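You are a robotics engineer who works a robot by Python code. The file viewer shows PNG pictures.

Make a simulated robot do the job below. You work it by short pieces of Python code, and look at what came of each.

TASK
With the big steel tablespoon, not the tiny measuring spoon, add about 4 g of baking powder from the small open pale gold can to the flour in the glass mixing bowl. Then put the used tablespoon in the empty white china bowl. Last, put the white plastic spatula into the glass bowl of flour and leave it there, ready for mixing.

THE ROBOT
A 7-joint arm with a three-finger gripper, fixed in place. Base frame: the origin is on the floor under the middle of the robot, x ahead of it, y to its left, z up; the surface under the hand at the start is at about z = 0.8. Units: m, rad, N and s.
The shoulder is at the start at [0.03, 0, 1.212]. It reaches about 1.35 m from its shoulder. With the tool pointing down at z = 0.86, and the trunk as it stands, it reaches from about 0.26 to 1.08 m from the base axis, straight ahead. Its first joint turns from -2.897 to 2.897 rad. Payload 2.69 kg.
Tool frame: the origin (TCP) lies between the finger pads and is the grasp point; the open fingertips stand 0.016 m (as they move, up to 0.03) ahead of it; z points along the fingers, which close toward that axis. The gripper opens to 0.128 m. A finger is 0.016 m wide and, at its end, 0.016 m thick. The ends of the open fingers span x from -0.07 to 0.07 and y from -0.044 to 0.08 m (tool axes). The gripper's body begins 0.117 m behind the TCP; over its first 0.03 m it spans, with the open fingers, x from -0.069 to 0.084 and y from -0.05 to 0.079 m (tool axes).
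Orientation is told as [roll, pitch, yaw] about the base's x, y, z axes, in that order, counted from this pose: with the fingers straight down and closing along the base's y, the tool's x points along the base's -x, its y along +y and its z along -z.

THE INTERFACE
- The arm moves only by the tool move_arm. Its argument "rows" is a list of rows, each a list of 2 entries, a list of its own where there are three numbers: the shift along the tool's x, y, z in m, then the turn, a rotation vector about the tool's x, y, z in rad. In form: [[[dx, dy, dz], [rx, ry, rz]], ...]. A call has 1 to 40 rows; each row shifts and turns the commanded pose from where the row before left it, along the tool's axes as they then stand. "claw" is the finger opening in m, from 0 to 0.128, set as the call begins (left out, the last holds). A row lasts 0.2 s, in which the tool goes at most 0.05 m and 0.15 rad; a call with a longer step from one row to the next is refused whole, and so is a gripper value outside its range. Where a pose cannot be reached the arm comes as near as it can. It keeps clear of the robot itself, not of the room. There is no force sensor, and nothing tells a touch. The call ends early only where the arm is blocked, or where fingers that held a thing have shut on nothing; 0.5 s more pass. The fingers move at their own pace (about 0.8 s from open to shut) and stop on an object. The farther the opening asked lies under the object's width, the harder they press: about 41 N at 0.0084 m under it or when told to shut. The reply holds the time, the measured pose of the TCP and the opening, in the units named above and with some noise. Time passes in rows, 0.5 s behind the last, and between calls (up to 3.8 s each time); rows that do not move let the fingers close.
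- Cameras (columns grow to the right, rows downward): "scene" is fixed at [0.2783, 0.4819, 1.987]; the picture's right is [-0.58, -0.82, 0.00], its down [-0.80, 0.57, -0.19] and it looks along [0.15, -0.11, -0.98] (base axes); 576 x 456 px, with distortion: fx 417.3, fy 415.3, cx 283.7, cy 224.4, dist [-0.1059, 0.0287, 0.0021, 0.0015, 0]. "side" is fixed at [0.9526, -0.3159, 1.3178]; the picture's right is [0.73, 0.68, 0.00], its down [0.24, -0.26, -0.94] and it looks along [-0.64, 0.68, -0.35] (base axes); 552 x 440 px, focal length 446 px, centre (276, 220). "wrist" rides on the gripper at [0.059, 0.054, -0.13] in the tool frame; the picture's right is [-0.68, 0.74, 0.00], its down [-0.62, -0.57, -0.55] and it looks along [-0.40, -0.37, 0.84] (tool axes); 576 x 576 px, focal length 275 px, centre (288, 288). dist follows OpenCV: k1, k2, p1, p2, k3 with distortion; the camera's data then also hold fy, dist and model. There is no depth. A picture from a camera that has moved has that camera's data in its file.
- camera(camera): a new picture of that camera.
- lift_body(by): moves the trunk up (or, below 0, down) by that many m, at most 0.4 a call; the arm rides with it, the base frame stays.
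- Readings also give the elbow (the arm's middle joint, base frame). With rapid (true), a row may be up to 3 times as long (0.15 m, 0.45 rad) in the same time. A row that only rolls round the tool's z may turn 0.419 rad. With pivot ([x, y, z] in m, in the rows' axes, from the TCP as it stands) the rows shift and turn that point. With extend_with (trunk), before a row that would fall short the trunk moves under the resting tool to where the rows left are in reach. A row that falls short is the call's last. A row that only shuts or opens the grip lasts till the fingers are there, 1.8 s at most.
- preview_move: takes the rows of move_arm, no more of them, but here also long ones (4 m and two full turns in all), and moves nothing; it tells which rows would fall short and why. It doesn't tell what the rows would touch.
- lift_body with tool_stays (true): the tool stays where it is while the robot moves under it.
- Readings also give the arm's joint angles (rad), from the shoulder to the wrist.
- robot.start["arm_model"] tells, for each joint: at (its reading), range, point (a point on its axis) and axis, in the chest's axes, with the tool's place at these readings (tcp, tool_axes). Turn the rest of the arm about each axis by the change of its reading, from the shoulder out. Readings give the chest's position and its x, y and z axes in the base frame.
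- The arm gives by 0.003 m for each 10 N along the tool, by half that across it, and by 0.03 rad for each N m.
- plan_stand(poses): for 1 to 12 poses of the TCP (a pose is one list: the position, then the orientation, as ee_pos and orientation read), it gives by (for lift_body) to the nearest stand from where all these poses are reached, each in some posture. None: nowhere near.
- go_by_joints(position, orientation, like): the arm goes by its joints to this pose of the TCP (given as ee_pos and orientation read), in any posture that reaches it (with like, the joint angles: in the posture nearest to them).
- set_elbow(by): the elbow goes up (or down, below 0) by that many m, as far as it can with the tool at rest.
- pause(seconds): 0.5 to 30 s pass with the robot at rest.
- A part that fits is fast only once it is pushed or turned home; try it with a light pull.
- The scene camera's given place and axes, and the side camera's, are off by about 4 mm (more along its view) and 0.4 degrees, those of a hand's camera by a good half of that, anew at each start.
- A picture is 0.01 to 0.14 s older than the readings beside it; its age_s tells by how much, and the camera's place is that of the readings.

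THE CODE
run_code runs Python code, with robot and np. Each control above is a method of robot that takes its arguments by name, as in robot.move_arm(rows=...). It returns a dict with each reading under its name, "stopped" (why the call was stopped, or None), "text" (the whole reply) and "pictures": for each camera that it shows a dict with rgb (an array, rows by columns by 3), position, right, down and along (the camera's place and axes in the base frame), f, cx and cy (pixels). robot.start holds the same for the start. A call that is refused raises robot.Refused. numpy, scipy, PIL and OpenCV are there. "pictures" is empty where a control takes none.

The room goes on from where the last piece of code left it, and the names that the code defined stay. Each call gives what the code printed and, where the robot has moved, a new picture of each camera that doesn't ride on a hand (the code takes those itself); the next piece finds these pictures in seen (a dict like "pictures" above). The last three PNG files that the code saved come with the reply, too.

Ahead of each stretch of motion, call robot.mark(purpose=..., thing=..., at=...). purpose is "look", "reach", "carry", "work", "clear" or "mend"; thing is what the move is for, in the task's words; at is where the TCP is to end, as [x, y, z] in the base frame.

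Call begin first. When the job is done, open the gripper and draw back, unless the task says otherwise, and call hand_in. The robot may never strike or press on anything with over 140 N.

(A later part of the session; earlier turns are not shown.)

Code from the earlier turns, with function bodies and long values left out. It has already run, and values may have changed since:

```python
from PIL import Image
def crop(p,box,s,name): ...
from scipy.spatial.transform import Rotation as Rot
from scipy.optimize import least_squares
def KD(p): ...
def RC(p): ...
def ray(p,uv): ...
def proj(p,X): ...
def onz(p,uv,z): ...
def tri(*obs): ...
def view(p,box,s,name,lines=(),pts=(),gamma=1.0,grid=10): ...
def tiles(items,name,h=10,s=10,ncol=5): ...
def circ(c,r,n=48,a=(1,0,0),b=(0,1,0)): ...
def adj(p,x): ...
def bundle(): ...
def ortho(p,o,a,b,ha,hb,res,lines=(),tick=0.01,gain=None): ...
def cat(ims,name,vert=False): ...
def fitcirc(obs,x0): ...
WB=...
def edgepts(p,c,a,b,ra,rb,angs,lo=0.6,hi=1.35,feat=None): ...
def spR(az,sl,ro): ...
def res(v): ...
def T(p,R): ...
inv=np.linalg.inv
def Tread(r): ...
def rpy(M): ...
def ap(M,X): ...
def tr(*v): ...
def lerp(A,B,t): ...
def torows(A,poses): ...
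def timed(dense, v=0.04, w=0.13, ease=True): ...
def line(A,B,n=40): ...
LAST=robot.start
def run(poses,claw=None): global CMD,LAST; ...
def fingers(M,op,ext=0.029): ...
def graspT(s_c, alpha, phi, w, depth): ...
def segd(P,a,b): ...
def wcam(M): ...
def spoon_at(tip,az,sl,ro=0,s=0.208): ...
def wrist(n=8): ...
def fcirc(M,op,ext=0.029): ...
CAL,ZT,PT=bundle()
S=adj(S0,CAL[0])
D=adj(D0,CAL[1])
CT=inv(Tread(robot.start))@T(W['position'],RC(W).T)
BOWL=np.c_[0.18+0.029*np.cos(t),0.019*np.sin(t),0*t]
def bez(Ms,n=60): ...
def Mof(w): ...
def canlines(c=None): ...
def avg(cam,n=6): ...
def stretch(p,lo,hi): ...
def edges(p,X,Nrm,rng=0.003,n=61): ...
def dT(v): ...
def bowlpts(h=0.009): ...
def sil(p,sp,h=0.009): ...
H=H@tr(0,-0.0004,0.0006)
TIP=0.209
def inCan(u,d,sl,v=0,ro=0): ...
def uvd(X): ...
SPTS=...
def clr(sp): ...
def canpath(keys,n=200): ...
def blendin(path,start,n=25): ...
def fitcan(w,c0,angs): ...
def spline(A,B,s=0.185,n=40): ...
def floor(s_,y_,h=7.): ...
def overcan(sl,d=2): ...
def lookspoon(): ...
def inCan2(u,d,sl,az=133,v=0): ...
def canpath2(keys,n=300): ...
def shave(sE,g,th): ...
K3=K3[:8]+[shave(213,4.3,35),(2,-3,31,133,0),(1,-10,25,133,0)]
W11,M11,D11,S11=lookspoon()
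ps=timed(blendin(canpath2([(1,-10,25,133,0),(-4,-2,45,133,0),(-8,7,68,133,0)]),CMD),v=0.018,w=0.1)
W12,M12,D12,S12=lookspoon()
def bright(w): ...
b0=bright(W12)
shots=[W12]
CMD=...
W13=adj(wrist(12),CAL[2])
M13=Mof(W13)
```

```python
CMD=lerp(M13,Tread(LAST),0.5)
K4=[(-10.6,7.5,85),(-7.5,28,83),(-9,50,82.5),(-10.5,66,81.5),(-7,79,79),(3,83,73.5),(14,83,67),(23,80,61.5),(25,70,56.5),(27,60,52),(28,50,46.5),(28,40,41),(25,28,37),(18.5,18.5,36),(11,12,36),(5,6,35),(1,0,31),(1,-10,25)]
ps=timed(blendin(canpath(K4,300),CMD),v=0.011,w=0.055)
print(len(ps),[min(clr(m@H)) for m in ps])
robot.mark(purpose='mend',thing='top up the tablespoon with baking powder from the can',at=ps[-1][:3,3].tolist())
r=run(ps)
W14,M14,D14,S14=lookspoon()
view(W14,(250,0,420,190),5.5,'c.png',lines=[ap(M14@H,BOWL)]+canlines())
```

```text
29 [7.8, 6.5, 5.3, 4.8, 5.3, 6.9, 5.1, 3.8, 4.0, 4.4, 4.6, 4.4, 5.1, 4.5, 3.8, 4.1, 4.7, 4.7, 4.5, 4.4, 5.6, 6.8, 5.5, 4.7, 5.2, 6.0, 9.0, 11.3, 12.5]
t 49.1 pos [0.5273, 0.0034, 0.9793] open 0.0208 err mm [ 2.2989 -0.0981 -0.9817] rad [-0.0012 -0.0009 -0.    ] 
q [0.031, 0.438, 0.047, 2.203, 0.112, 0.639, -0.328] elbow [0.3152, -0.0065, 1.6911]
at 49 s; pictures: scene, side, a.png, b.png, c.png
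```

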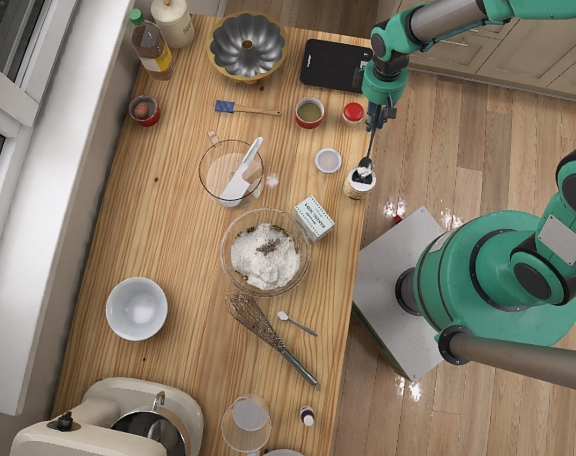

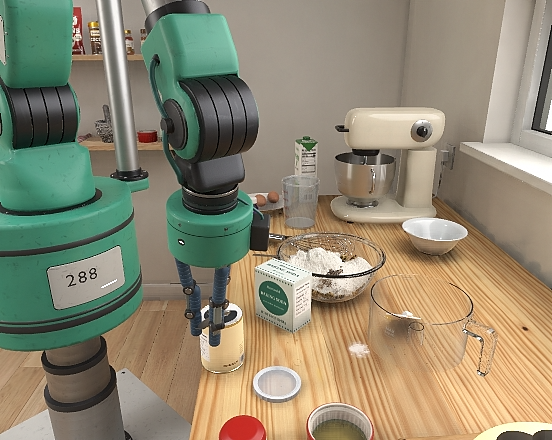

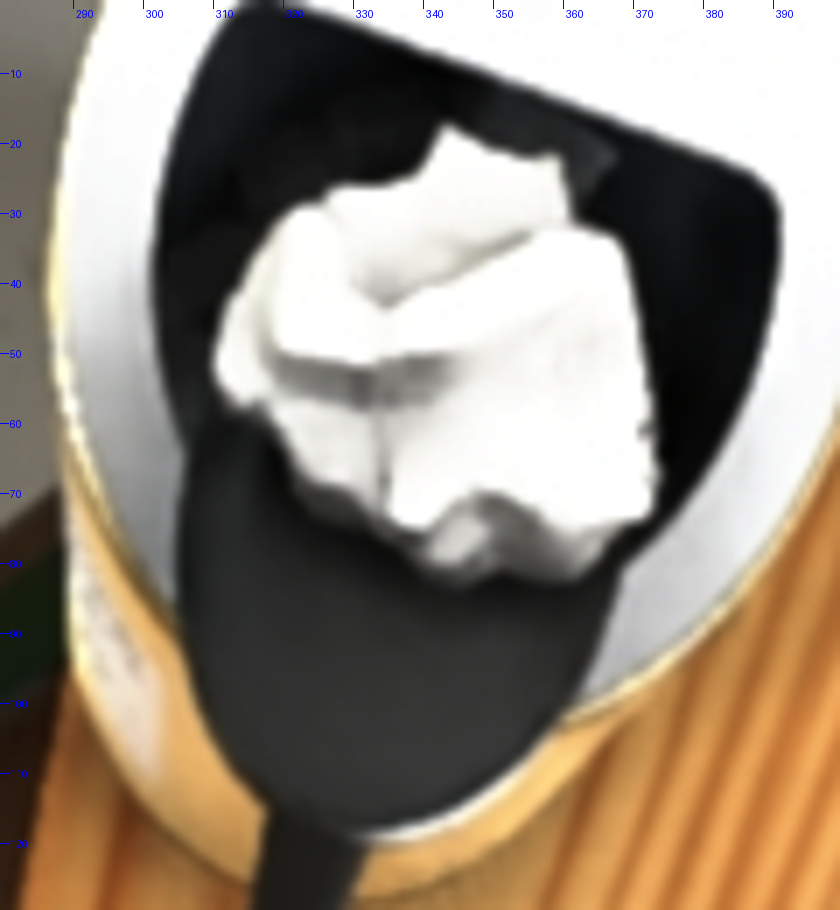

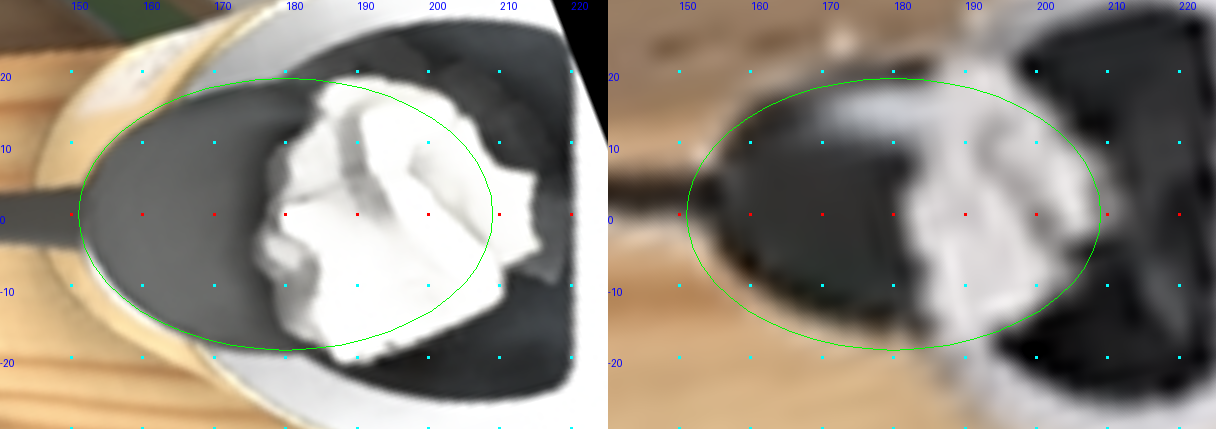

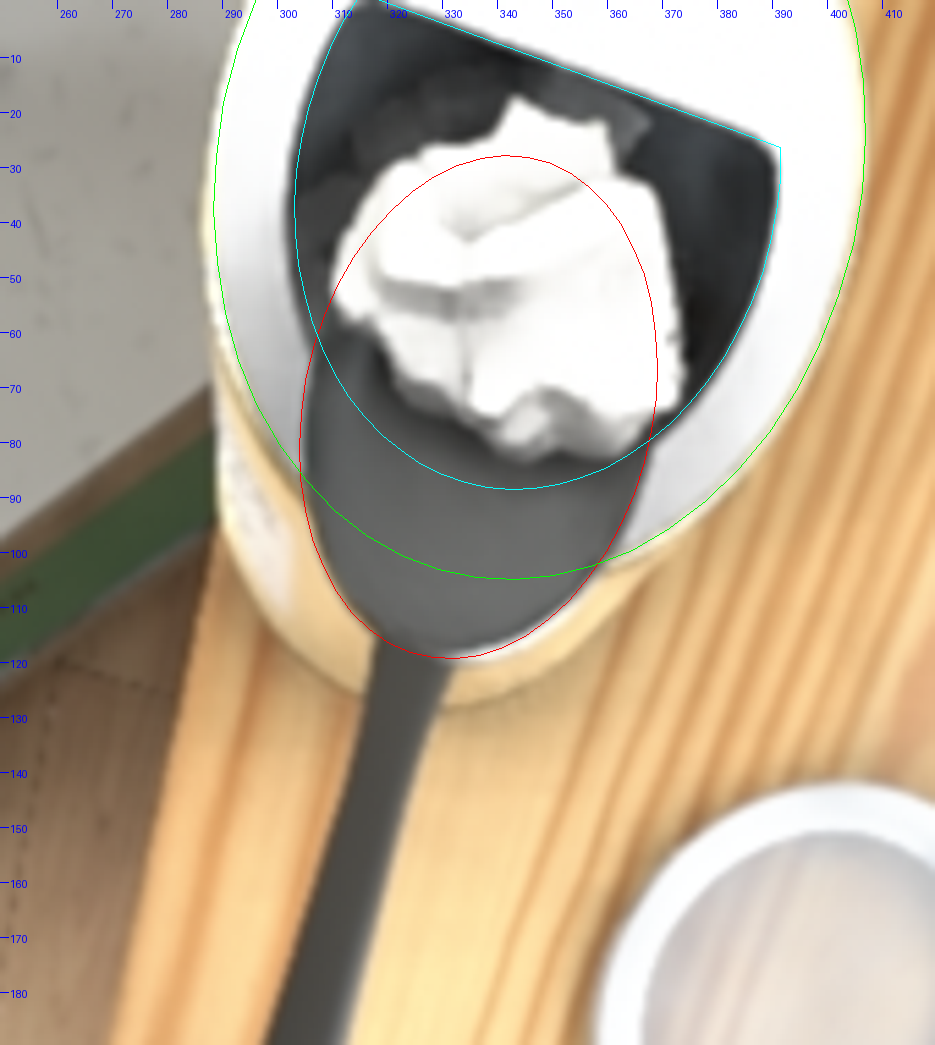

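```python
CMD=lerp(M14,Tread(LAST),0.5)
print('pole',tri((S,(452,345)),(D,(128,182))))
print('flour pts',tri((S,(268,247)),(D,(333,275))),tri((S,(268,272)),(D,(318,249))))
AM=robot.start['arm_model']
def fk(q):
    M=np.eye(4);pts=[]
    for i in range(7):
        p=np.array(AM['point'][i]);pts.append(ap(M,p))
        M=M@tr(p)@T(np.zeros(3),Rot.from_rotvec(np.array(AM['axis'][i])*(q[i]-AM['at'][i])).as_matrix())@tr(-p)
    C=tr(LAST['chest position'])
    return C@M@T(AM['tcp'],np.array(AM['tool_axes']).T),ap(C,pts)
def ik(M,q0):
    lo,hi=np.array(AM['range']).T
    def res(q):
        d=inv(M)@fk(q)[0];return np.r_[d[:3,3]*10,Rot.from_matrix(d[:3,:3]).as_rotvec()*3,0.01*(q-q0)]
    s=least_squares(res,np.clip(q0,lo+1e-3,hi-1e-3),bounds=(lo,hi));return s.x,np.linalg.norm(s.fun[:6])
DROP=np.array([0.425,0.432,0.915])
for az in (110,122,133,145):
    q=np.array(LAST['joint angles']);seq=[]
    for sl in (15,40,65,85,100,110,120):
        m=spoon_at(DROP,np.radians(az),np.radians(sl),0,TIP)@inv(H);q,e=ik(m,q);seq.append(m)
        if sl>=100: print(az,sl,q.round(2),round(e,3),'wrist',fk(q)[1][5],'elbow',fk(q)[1][3],'cam',(m@CT)[:3,3])
    print(robot.preview_move(rows=torows(CMD,seq))['text'])
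```

```text
pole (array([-0.0338,  0.2118,  1.0178]), [0.0036, 0.0036])
flour pts (array([0.4293, 0.4231, 0.8472]), [0.005, 0.005]) (array([0.3647, 0.4598, 0.8793]), [0.0014, 0.0014])
110 100 [-1.14  0.83 -0.03  1.68 -0.61  1.67  1.69] 0.0 wrist [0.3539 0.7109 1.1888] elbow [0.2098 0.394  1.5626] cam [0.3571 0.6034 1.0545]
110 110 [-1.18  0.94 -0.03  1.58 -0.65  1.83  1.71] 0.0 wrist [0.3391 0.7515 1.1349] elbow [0.2084 0.4332 1.5125] cam [0.3498 0.6235 1.0204]
110 120 [-1.21  1.06 -0.03  1.48 -0.7   1.99  1.73] 0.0 wrist [0.3277 0.7826 1.0743] elbow [0.2077 0.4664 1.4571] cam [0.3446 0.6378 0.9831]
every row is in reach
122 100 [-1.2   0.77 -0.    1.77 -0.74  1.57  1.66] 0.0 wrist [0.2974 0.69   1.1888] elbow [0.1803 0.3871 1.583 ] cam [0.323  0.5855 1.0545]
122 110 [-1.25  0.87  0.    1.69 -0.77  1.72  1.7 ] 0.0 wrist [0.2745 0.7266 1.1349] elbow [0.1742 0.4278 1.5369] cam [0.3116 0.6037 1.0204]
122 120 [-1.28  0.98  0.01  1.6  -0.81  1.87  1.73] 0.0 wrist [0.257  0.7548 1.0743] elbow [0.1696 0.4634 1.4847] cam [0.3036 0.6166 0.9831]
every row is in reach
133 100 [-1.25  0.7   0.03  1.86 -0.86  1.47  1.64] 0.0 wrist [0.2505 0.6609 1.1888] elbow [0.1557 0.3761 1.602 ] cam [0.2956 0.5632 1.0545]
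133 110 [-1.3   0.8   0.04  1.79 -0.89  1.62  1.71] 0.0 wrist [0.2211 0.6925 1.1349] elbow [0.1455 0.418  1.559 ] cam [0.281  0.5789 1.0204]
133 120 [-1.34  0.91  0.05  1.72 -0.92  1.77  1.75] 0.0 wrist [0.1985 0.7168 1.0743] elbow [0.1373 0.4558 1.5092] cam [0.2706 0.59   0.9831]
every row is in reach
145 100 [-1.29  0.62  0.08  1.96 -1.    1.36  1.65] 0.0 wrist [0.2068 0.6196 1.1888] elbow [0.1327 0.3594 1.622 ] cam [0.2711 0.5335 1.0545]
145 110 [-1.36  0.72  0.1   1.91 -1.03  1.52  1.74] 0.0 wrist [0.1714 0.6444 1.1349] elbow [0.1185 0.4027 1.5817] cam [0.2536 0.5457 1.0204]
145 120 [-1.4   0.82  0.12  1.84 -1.05  1.67  1.8 ] 0.0 wrist [0.1442 0.6634 1.0743] elbow [0.1064 0.443  1.5335] cam [0.2411 0.5544 0.9831]
every row is in reach
at 49 s; pictures: scene, side
```

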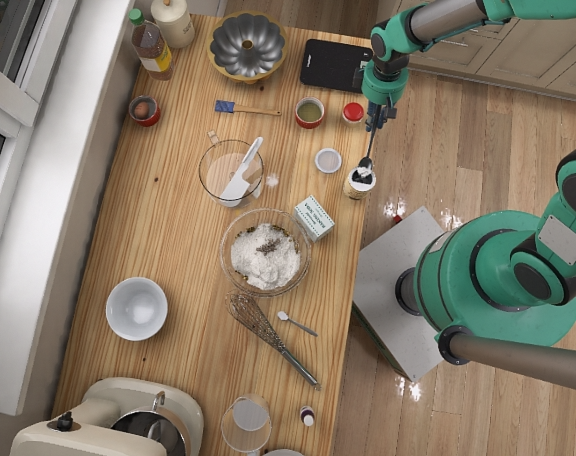

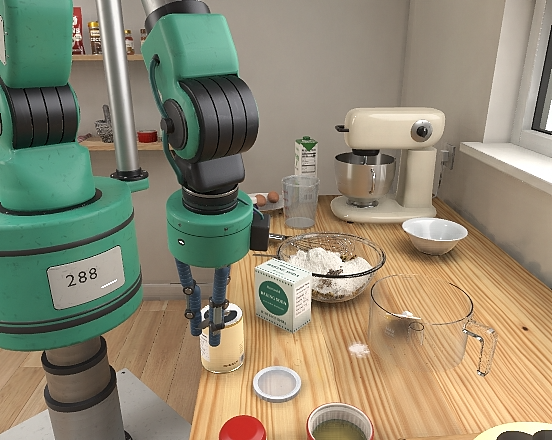

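```python
PT_=H@tr(TIP,0,0)
MC=spoon_at([0.425,0.405,0.962],np.radians(98),np.radians(20),0,TIP)@inv(H)
a_,b_=CMD@PT_,MC@PT_
path=[m@inv(PT_) for m in bez([a_,tr(0,0,0.075)@lerp(a_,b_,0.03),tr(0,0,0.045)@lerp(a_,b_,0.45),b_])]
ps=timed(path,v=0.024,w=0.08)
print(len(ps),[ap(m@H,[0.19,0,-0.009])[1:].round(3) for m in ps[::2]])
robot.mark(purpose='carry',thing='spoonful of baking powder to the glass mixing bowl',at=MC[:3,3].tolist())
r=run(ps)
W15,M15,D15,S15=lookspoon()
```

```text
15 [array([0.089, 0.914]), array([0.111, 0.947]), array([0.161, 0.965]), array([0.213, 0.97 ]), array([0.264, 0.969]), array([0.313, 0.966]), array([0.361, 0.962]), array([0.384, 0.96 ])]
t 52.8 pos [0.4517, 0.2601, 1.0191] open 0.0209 err mm [-1.4418 -0.0003  2.8823] rad [ 0.001  -0.0004  0.0062] 
q [-0.4, 0.281, 0.084, 2.29, 0.527, 0.565, 0.353] elbow [0.2287, 0.0836, 1.7164]
at 53 s; pictures: scene, side, a.png, b.png, c.png
```

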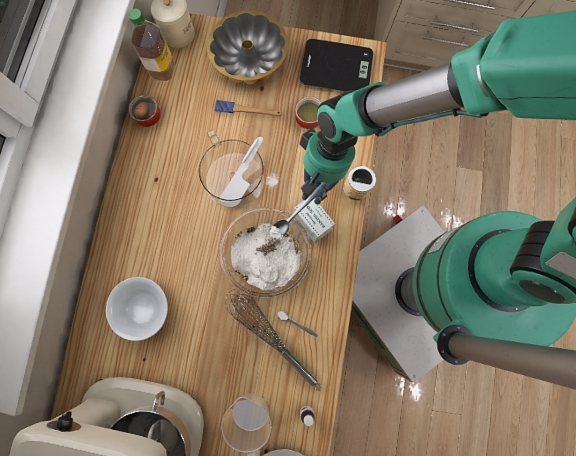

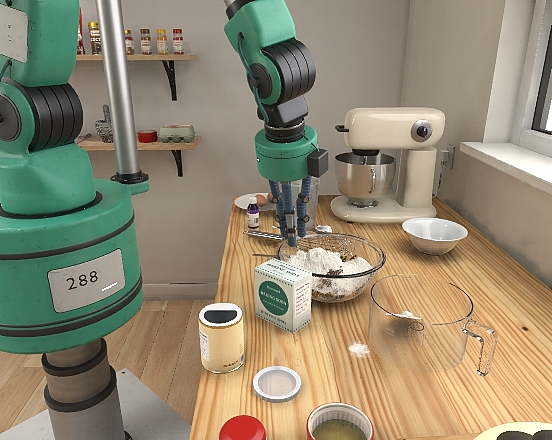

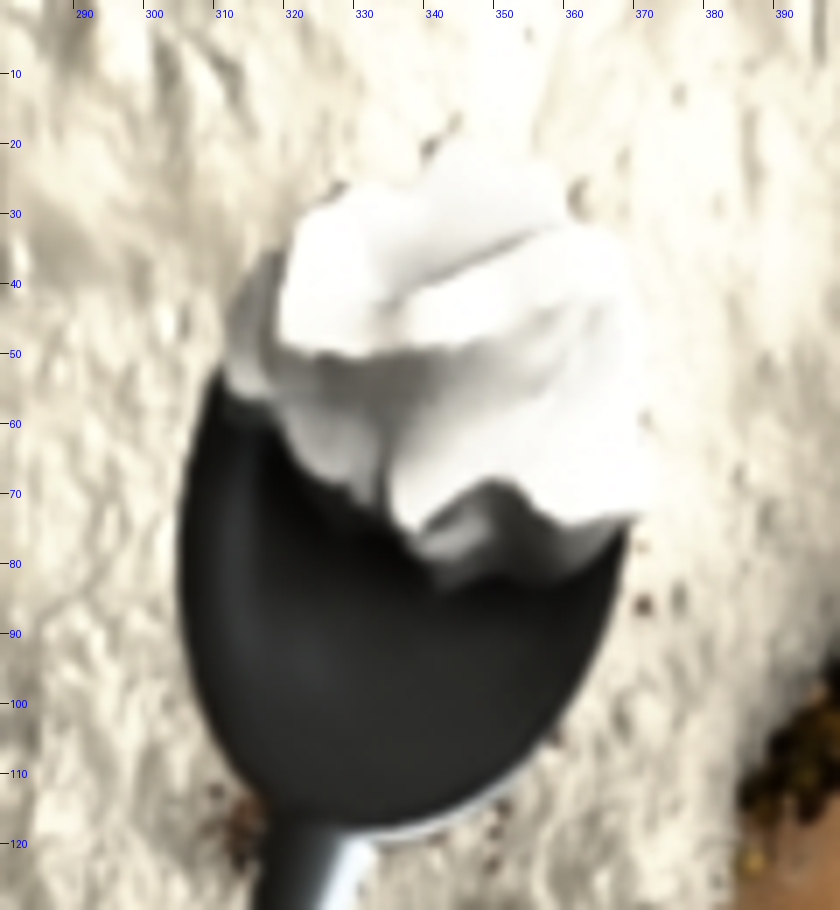

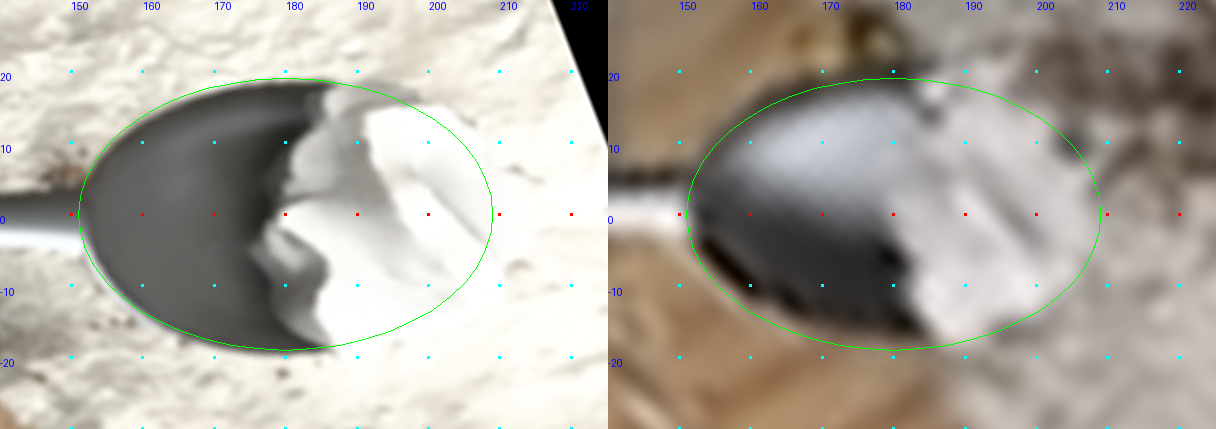

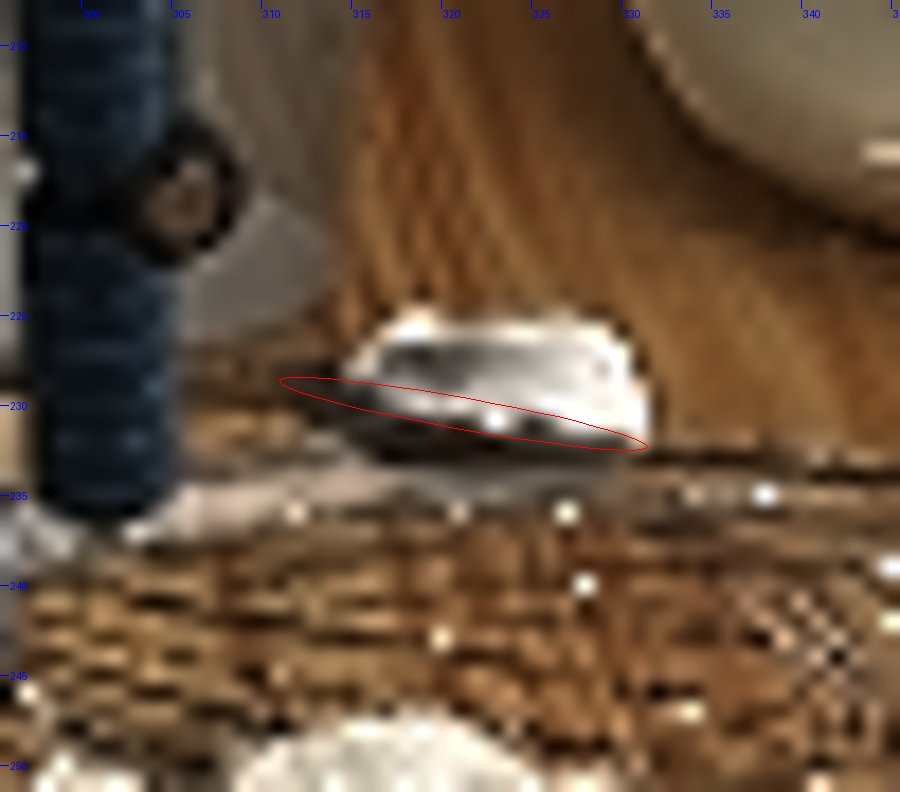

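```python
CMD=lerp(M15,Tread(LAST),0.5)
DROP=np.array([0.427,0.432,0.9])
MD=spoon_at(DROP,np.radians(114),np.radians(112),0,TIP)@inv(H)
ps=timed(spline(CMD,MD,TIP),v=0.025,w=0.125)
print(len(ps),[round(min(f[0][2] for f in fingers(m,0.021)),3) for m in ps])
pv=robot.preview_move(rows=torows(CMD,ps))['text'];print(pv)
if 'every row' in pv:
    robot.mark(purpose='work',thing='pour the baking powder onto the flour in the glass mixing bowl',at=MD[:3,3].tolist())
    r=run(ps)
    W16,M16,D16,S16=lookspoon()
    view(W16,(150,0,520,260),3,'b.png',grid=20)
    view(D16,(270,200,390,310),8,'c.png')
```

```text
15 [np.float64(0.992), np.float64(1.001), np.float64(1.015), np.float64(1.024), np.float64(1.032), np.float64(1.038), np.float64(1.043), np.float64(1.046), np.float64(1.047), np.float64(1.046), np.float64(1.043), np.float64(1.038), np.float64(1.032), np.float64(1.026), np.float64(1.023)]
every row is in reach
t 56.2 pos [0.4019, 0.4953, 1.0456] open 0.0209 err mm [ 2.346  -1.3488 -2.5996] rad [-0.0013  0.0017  0.0026] 
q [-1.21, 0.937, 0.017, 1.571, -0.698, 1.82, 1.717] elbow [0.1948, 0.4425, 1.4957]
at 56 s; pictures: scene, side, a.png, b.png, c.png
```

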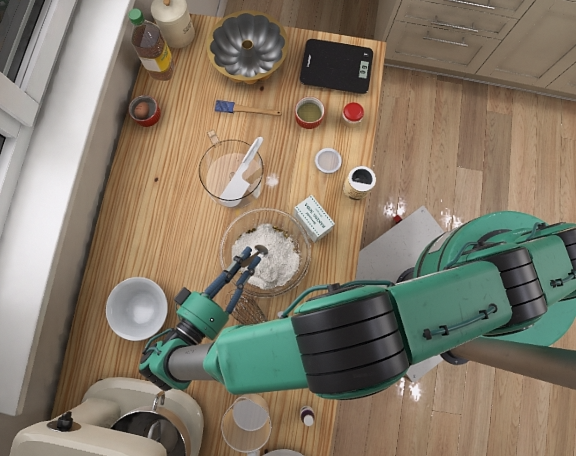

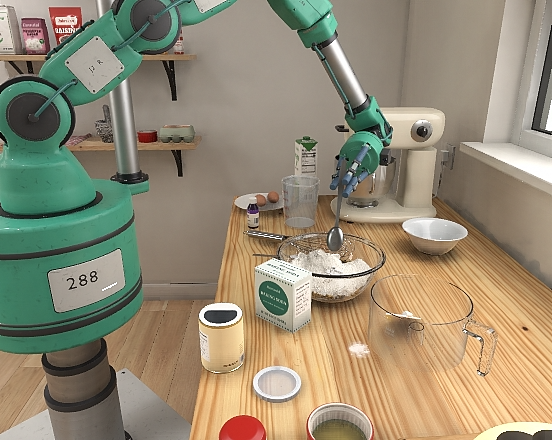

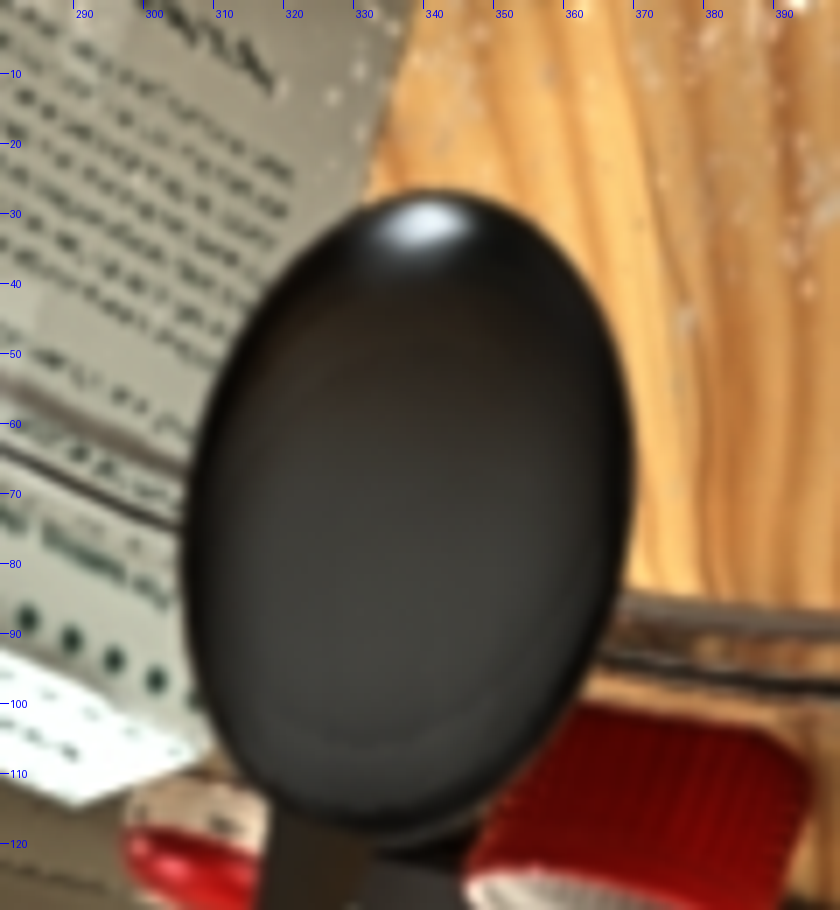

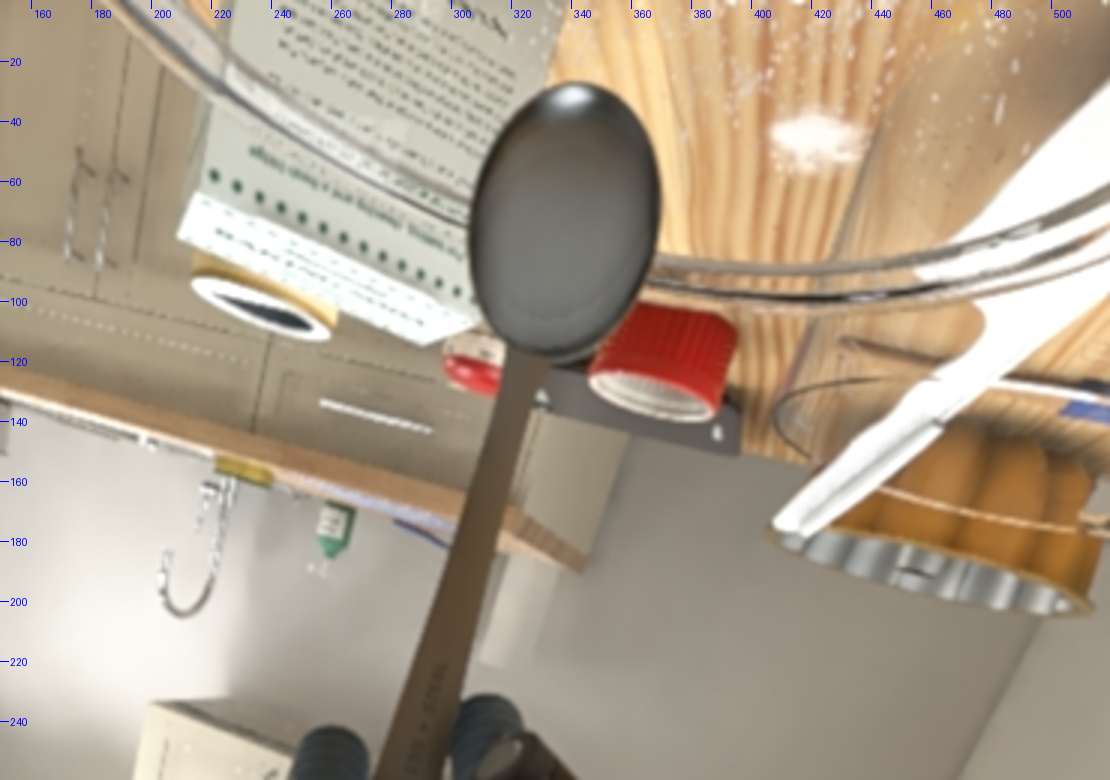

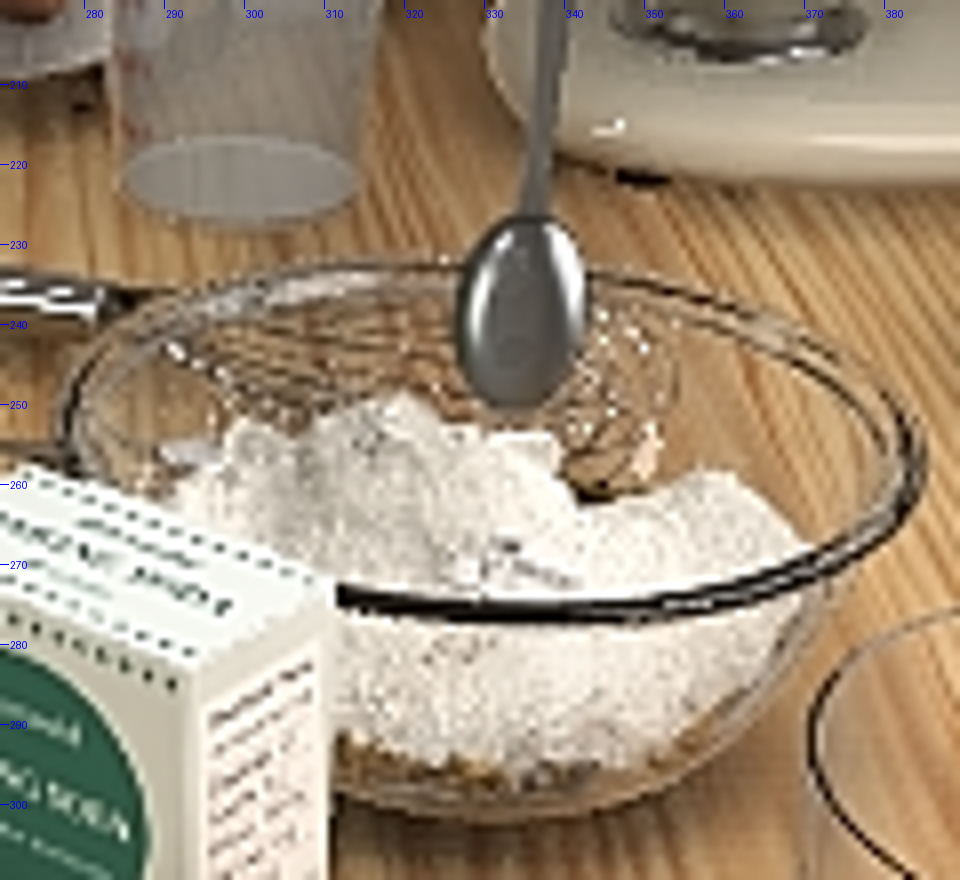

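```python
WC=WB[0][:3].copy()
WB=fitcirc([(S,[(105.3,310),(137,276.4),(167,307),(135,340.3)]),(D,[(401.5,225),(430,217),(467.4,232),(440,240.3)])],[0.5,0.8,0.87,0.09]);print('white',WB);WC=WB[0][:3].copy()
GB=fitcirc([(S,[(219.5,251),(266,208.2),(310.6,252),(264,297.3)]),(D,[(276.2,254),(325,231.6),(385.3,257),(338,277.3)])],[0.42,0.44,0.9,0.12]);print('glass',GB)
prof=[(0.801,0.034),(0.808,0.042),(0.818,0.052),(0.833,0.062),(0.85,0.072),(WC[2],WB[0][3])]
view(D16,(392,205,478,268),12,'a.png',lines=[circ([WC[0],WC[1],z_],r_) for z_,r_ in prof])
view(S15,(95,268,180,348),11,'b.png',lines=[circ([WC[0],WC[1],z_],r_) for z_,r_ in [(0.808,0.03),(0.812,0.04)]])
wrim=circ(WC-[0,0,0.002],WB[0][3]-0.002,720)
def fingerclr(M,op,P_):
    q=ap(inv(M),P_);out=[]
    for a in np.radians([90,210,330]):
        c=(op/2+0.008)*np.array([np.cos(a),np.sin(a)]);h=np.linalg.norm(q[:,:2]-c,axis=1)-0.008;v=q[:,2]-0.029
        out.append(np.where((h>0)|(v>0),np.hypot(np.maximum(h,0),np.maximum(v,0)),np.maximum(h,v)).min())
    return (np.array(out)*1000).round(1)
azp=np.radians(85);dirp=np.array([np.cos(azp),np.sin(azp),0])
def place(off,sl):
    sp=spoon_at(np.r_[WC[:2],0.82]+dirp*off,azp,np.radians(sl),0,TIP);X=ap(sp,SPTS);rr=np.linalg.norm(X[:,:2]-WC[:2],axis=1)
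    k=rr<0.06;zz=np.interp(rr[k],[0,0.03,0.04,0.049,0.059],[0.808,0.808,0.812,0.82,0.835]);return tr(0,0,(zz-X[k,2]).max())@sp
for off in (0.025,0.032,0.038,0.044):
    for sl in (27,29,31,33):
        sp=place(off,sl);q=ap(inv(sp),wrim);i=np.argmin(np.where(q[:,0]<0.15,abs(q[:,1]),9))
        print(off,sl,'tipz',ap(sp,[TIP,0,0])[2].round(4),'rim in spoon',(q[i]*1000).round(1),fingerclr(sp@inv(H),0.021,wrim),fingerclr(sp@inv(H),0.038,wrim))
```

```text
white (array([0.4918, 0.8076, 0.8666, 0.0858]), np.float64(0.0015880100279815346))
glass (array([0.4135, 0.4371, 0.8947, 0.121 ]), np.float64(0.0016131207118858654))
0.025 27 tipz 0.8102 rim in spoon [87.4  0.  -1. ] [ 3.6 35.3 19. ] [-2.5 43.2 20.2]
0.025 29 tipz 0.8101 rim in spoon [87.5  0.  -5. ] [ 1.7 33.  17. ] [ 0.4 40.9 18.4]
0.025 31 tipz 0.8099 rim in spoon [87.6  0.  -9.1] [ 4.2 31.1 15.9] [ 3.6 38.9 17.4]
0.025 33 tipz 0.8097 rim in spoon [ 87.9   0.  -13.2] [ 7.5 29.8 16. ] [ 7.  37.4 17.5]
0.032 27 tipz 0.8102 rim in spoon [81.2  0.  -4.2] [-3.2 28.5 12.1] [-3.7 36.3 13.4]
0.032 29 tipz 0.8101 rim in spoon [81.3  0.  -8.4] [-0.1 26.1 10.1] [-0.3 34.  11.6]
0.032 31 tipz 0.8099 rim in spoon [ 81.6   0.  -12.7] [ 3.4 24.2  9.8] [ 3.2 32.  11.3]
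0.032 33 tipz 0.8097 rim in spoon [ 82.   0. -17.] [ 7.1 23.1 11.3] [ 7.  30.6 12.7]
0.038 27 tipz 0.812 rim in spoon [76.7  0.  -8.5] [-2.6 22.3  6. ] [-0.4 30.2  7.4]
0.038 29 tipz 0.8119 rim in spoon [ 77.   0. -13.] [ 1.1 20.   5.3] [ 2.2 27.9  6.9]
0.038 31 tipz 0.8119 rim in spoon [ 77.5   0.  -17.5] [ 5.1 18.6  7.8] [ 6.5 26.2  9. ]
0.038 33 tipz 0.8118 rim in spoon [ 78.2   0.  -22.1] [ 9.2 18.5 11.5] [10.9 25.4 12.4]
0.044 27 tipz 0.8158 rim in spoon [ 73.    0.  -14.6] [ 0.4 15.8  2.6] [ 5.9 23.8  3.8]
0.044 29 tipz 0.8158 rim in spoon [ 73.6   0.  -19.3] [ 5.  14.4  6.5] [ 9.2 22.   7.4]
0.044 31 tipz 0.8157 rim in spoon [ 74.3   0.  -23.9] [ 9.7 14.7 10.6] [13.2 21.4 11.5]
0.044 33 tipz 0.8157 rim in spoon [ 75.2   0.  -28.6] [14.4 16.5 14.9] [17.5 21.9 15.7]
at 56 s; pictures: a.png, b.png
```

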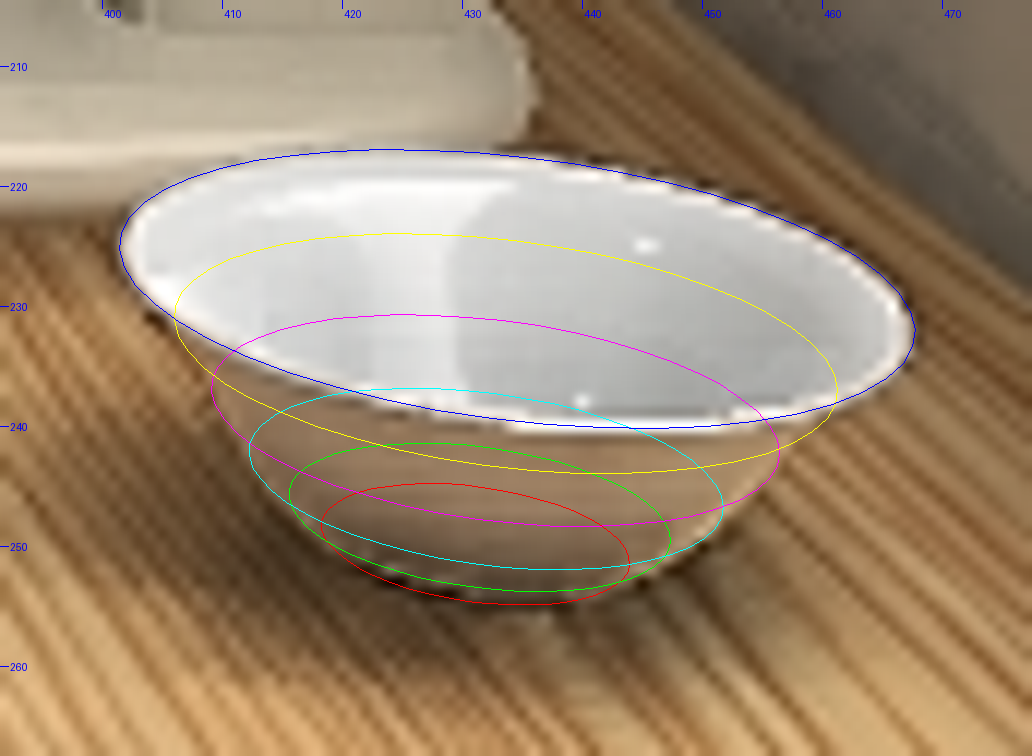

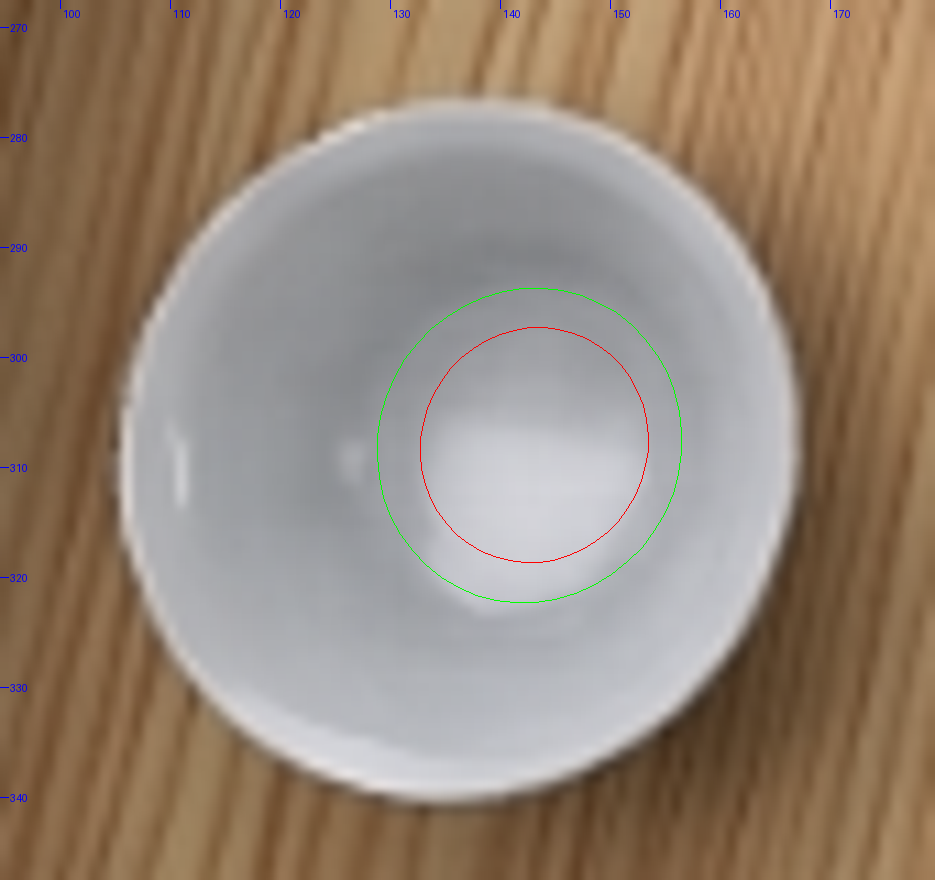

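```python
CMD=lerp(M16,Tread(LAST),0.5)
MP=place(0.038,30.5)@inv(H);MP0=tr(0,0,0.022)@MP
path=bez([CMD,tr(0,0,0.075)@lerp(CMD,MP0,0.25),tr(0,0,0.13)@lerp(CMD,MP0,0.95),MP0])
ps=timed(path,v=0.028,w=0.12)
tips=np.array([ap(m@H,[TIP,0,0]) for m in ps]);print(len(ps));print(np.c_[tips,[m[:3,3] for m in ps]].round(3))
pv=robot.preview_move(rows=torows(CMD,ps))['text'];print(pv)
ok=tips[(tips[:,1]>0.5)&(tips[:,1]<0.76),2].min()>0.915
if ok and 'every row' in pv:
    robot.mark(purpose='carry',thing='used tablespoon into the white china bowl',at=MP[:3,3].tolist())
    r=run(ps)
    W17=adj(wrist(6),CAL[2]);M17=Mof(W17);D17=adj(avg('side'),CAL[1])
    view(W17,(130,0,500,400),2.7,'a.png',lines=[ap(M17@H,BOWL),circ(WC,0.0858),circ([WC[0],WC[1],0.808],0.03)],grid=20)
    view(D17,(375,165,478,268),9,'b.png',lines=[ap(M17@H,BOWL),circ(WC,0.0858)]+fcirc(M17,0.021))
```

```text
16
[[0.425 0.445 0.902 0.405 0.501 1.049]
 [0.427 0.467 0.904 0.409 0.513 1.055]
 [0.43  0.501 0.904 0.416 0.53  1.06 ]
 [0.433 0.536 0.904 0.423 0.547 1.063]
 [0.437 0.571 0.904 0.43  0.564 1.063]
 [0.441 0.606 0.904 0.437 0.582 1.061]
 [0.446 0.641 0.904 0.444 0.599 1.057]
 [0.452 0.675 0.903 0.451 0.616 1.051]
 [0.458 0.709 0.903 0.458 0.634 1.043]
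 [0.465 0.741 0.901 0.465 0.651 1.032]
 [0.473 0.773 0.898 0.471 0.668 1.017]
 [0.481 0.802 0.89  0.478 0.685 0.997]
 [0.488 0.824 0.876 0.484 0.698 0.973]
 [0.493 0.839 0.858 0.487 0.707 0.947]
 [0.495 0.844 0.842 0.488 0.711 0.929]
 [0.495 0.845 0.834 0.489 0.712 0.92 ]]
every row is in reach
at 56 s; pictures: scene, side
```

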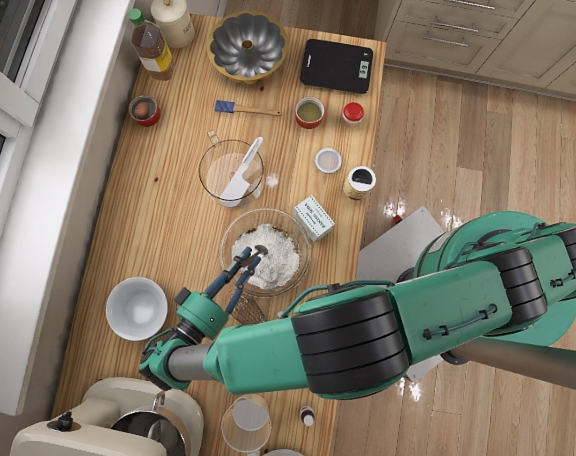

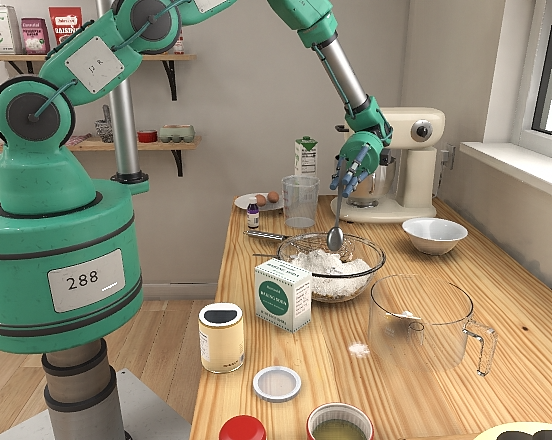

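```python
path=bez([CMD,tr(0,0,0.135)@lerp(CMD,MP0,0.25),tr(0,0,0.125)@lerp(CMD,MP0,0.95),MP0])
ps=timed(path,v=0.028,w=0.12)
tips=np.array([ap(m@H,[TIP,0,0]) for m in ps]);print(len(ps),tips[:,1:].round(3).T)
pv=robot.preview_move(rows=torows(CMD,ps))['text'];print(pv)
ok=tips[(tips[:,1]>0.5)&(tips[:,1]<0.62),2].min()>0.92
if ok and 'every row' in pv:
    robot.mark(purpose='carry',thing='used tablespoon into the white china bowl',at=MP[:3,3].tolist())
    r=run(ps)
    W17=adj(wrist(6),CAL[2]);M17=Mof(W17);D17=adj(avg('side'),CAL[1])
    view(W17,(130,0,500,400),2.7,'a.png',lines=[ap(M17@H,BOWL),circ(WC,0.0858),circ([WC[0],WC[1],0.808],0.03)],grid=20)
    view(D17,(375,165,478,268),9,'b.png',lines=[ap(M17@H,BOWL),circ(WC,0.0858)]+fcirc(M17,0.021))
    view(W16,(395,0,576,195),5,'c.png',gamma=2.5)
```

```text
17 [[0.442 0.462 0.495 0.528 0.562 0.595 0.629 0.662 0.694 0.726 0.757 0.785 0.809 0.827 0.839 0.844 0.845]
 [0.906 0.915 0.924 0.928 0.93  0.929 0.928 0.926 0.923 0.918 0.912 0.903 0.891 0.876 0.857 0.842 0.834]]
every row is in reach
t 60.2 pos [0.4889, 0.7121, 0.9178] open 0.0207 err mm [-0.0925  0.3696  2.1004] rad [ 0.0096 -0.0039 -0.0051] 
q [-0.962, 0.86, 0.035, 1.47, 0.159, 0.763, 1.484] elbow [0.2901, 0.3702, 1.5275]
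at 60 s; pictures: scene, side, a.png, b.png, c.png
```

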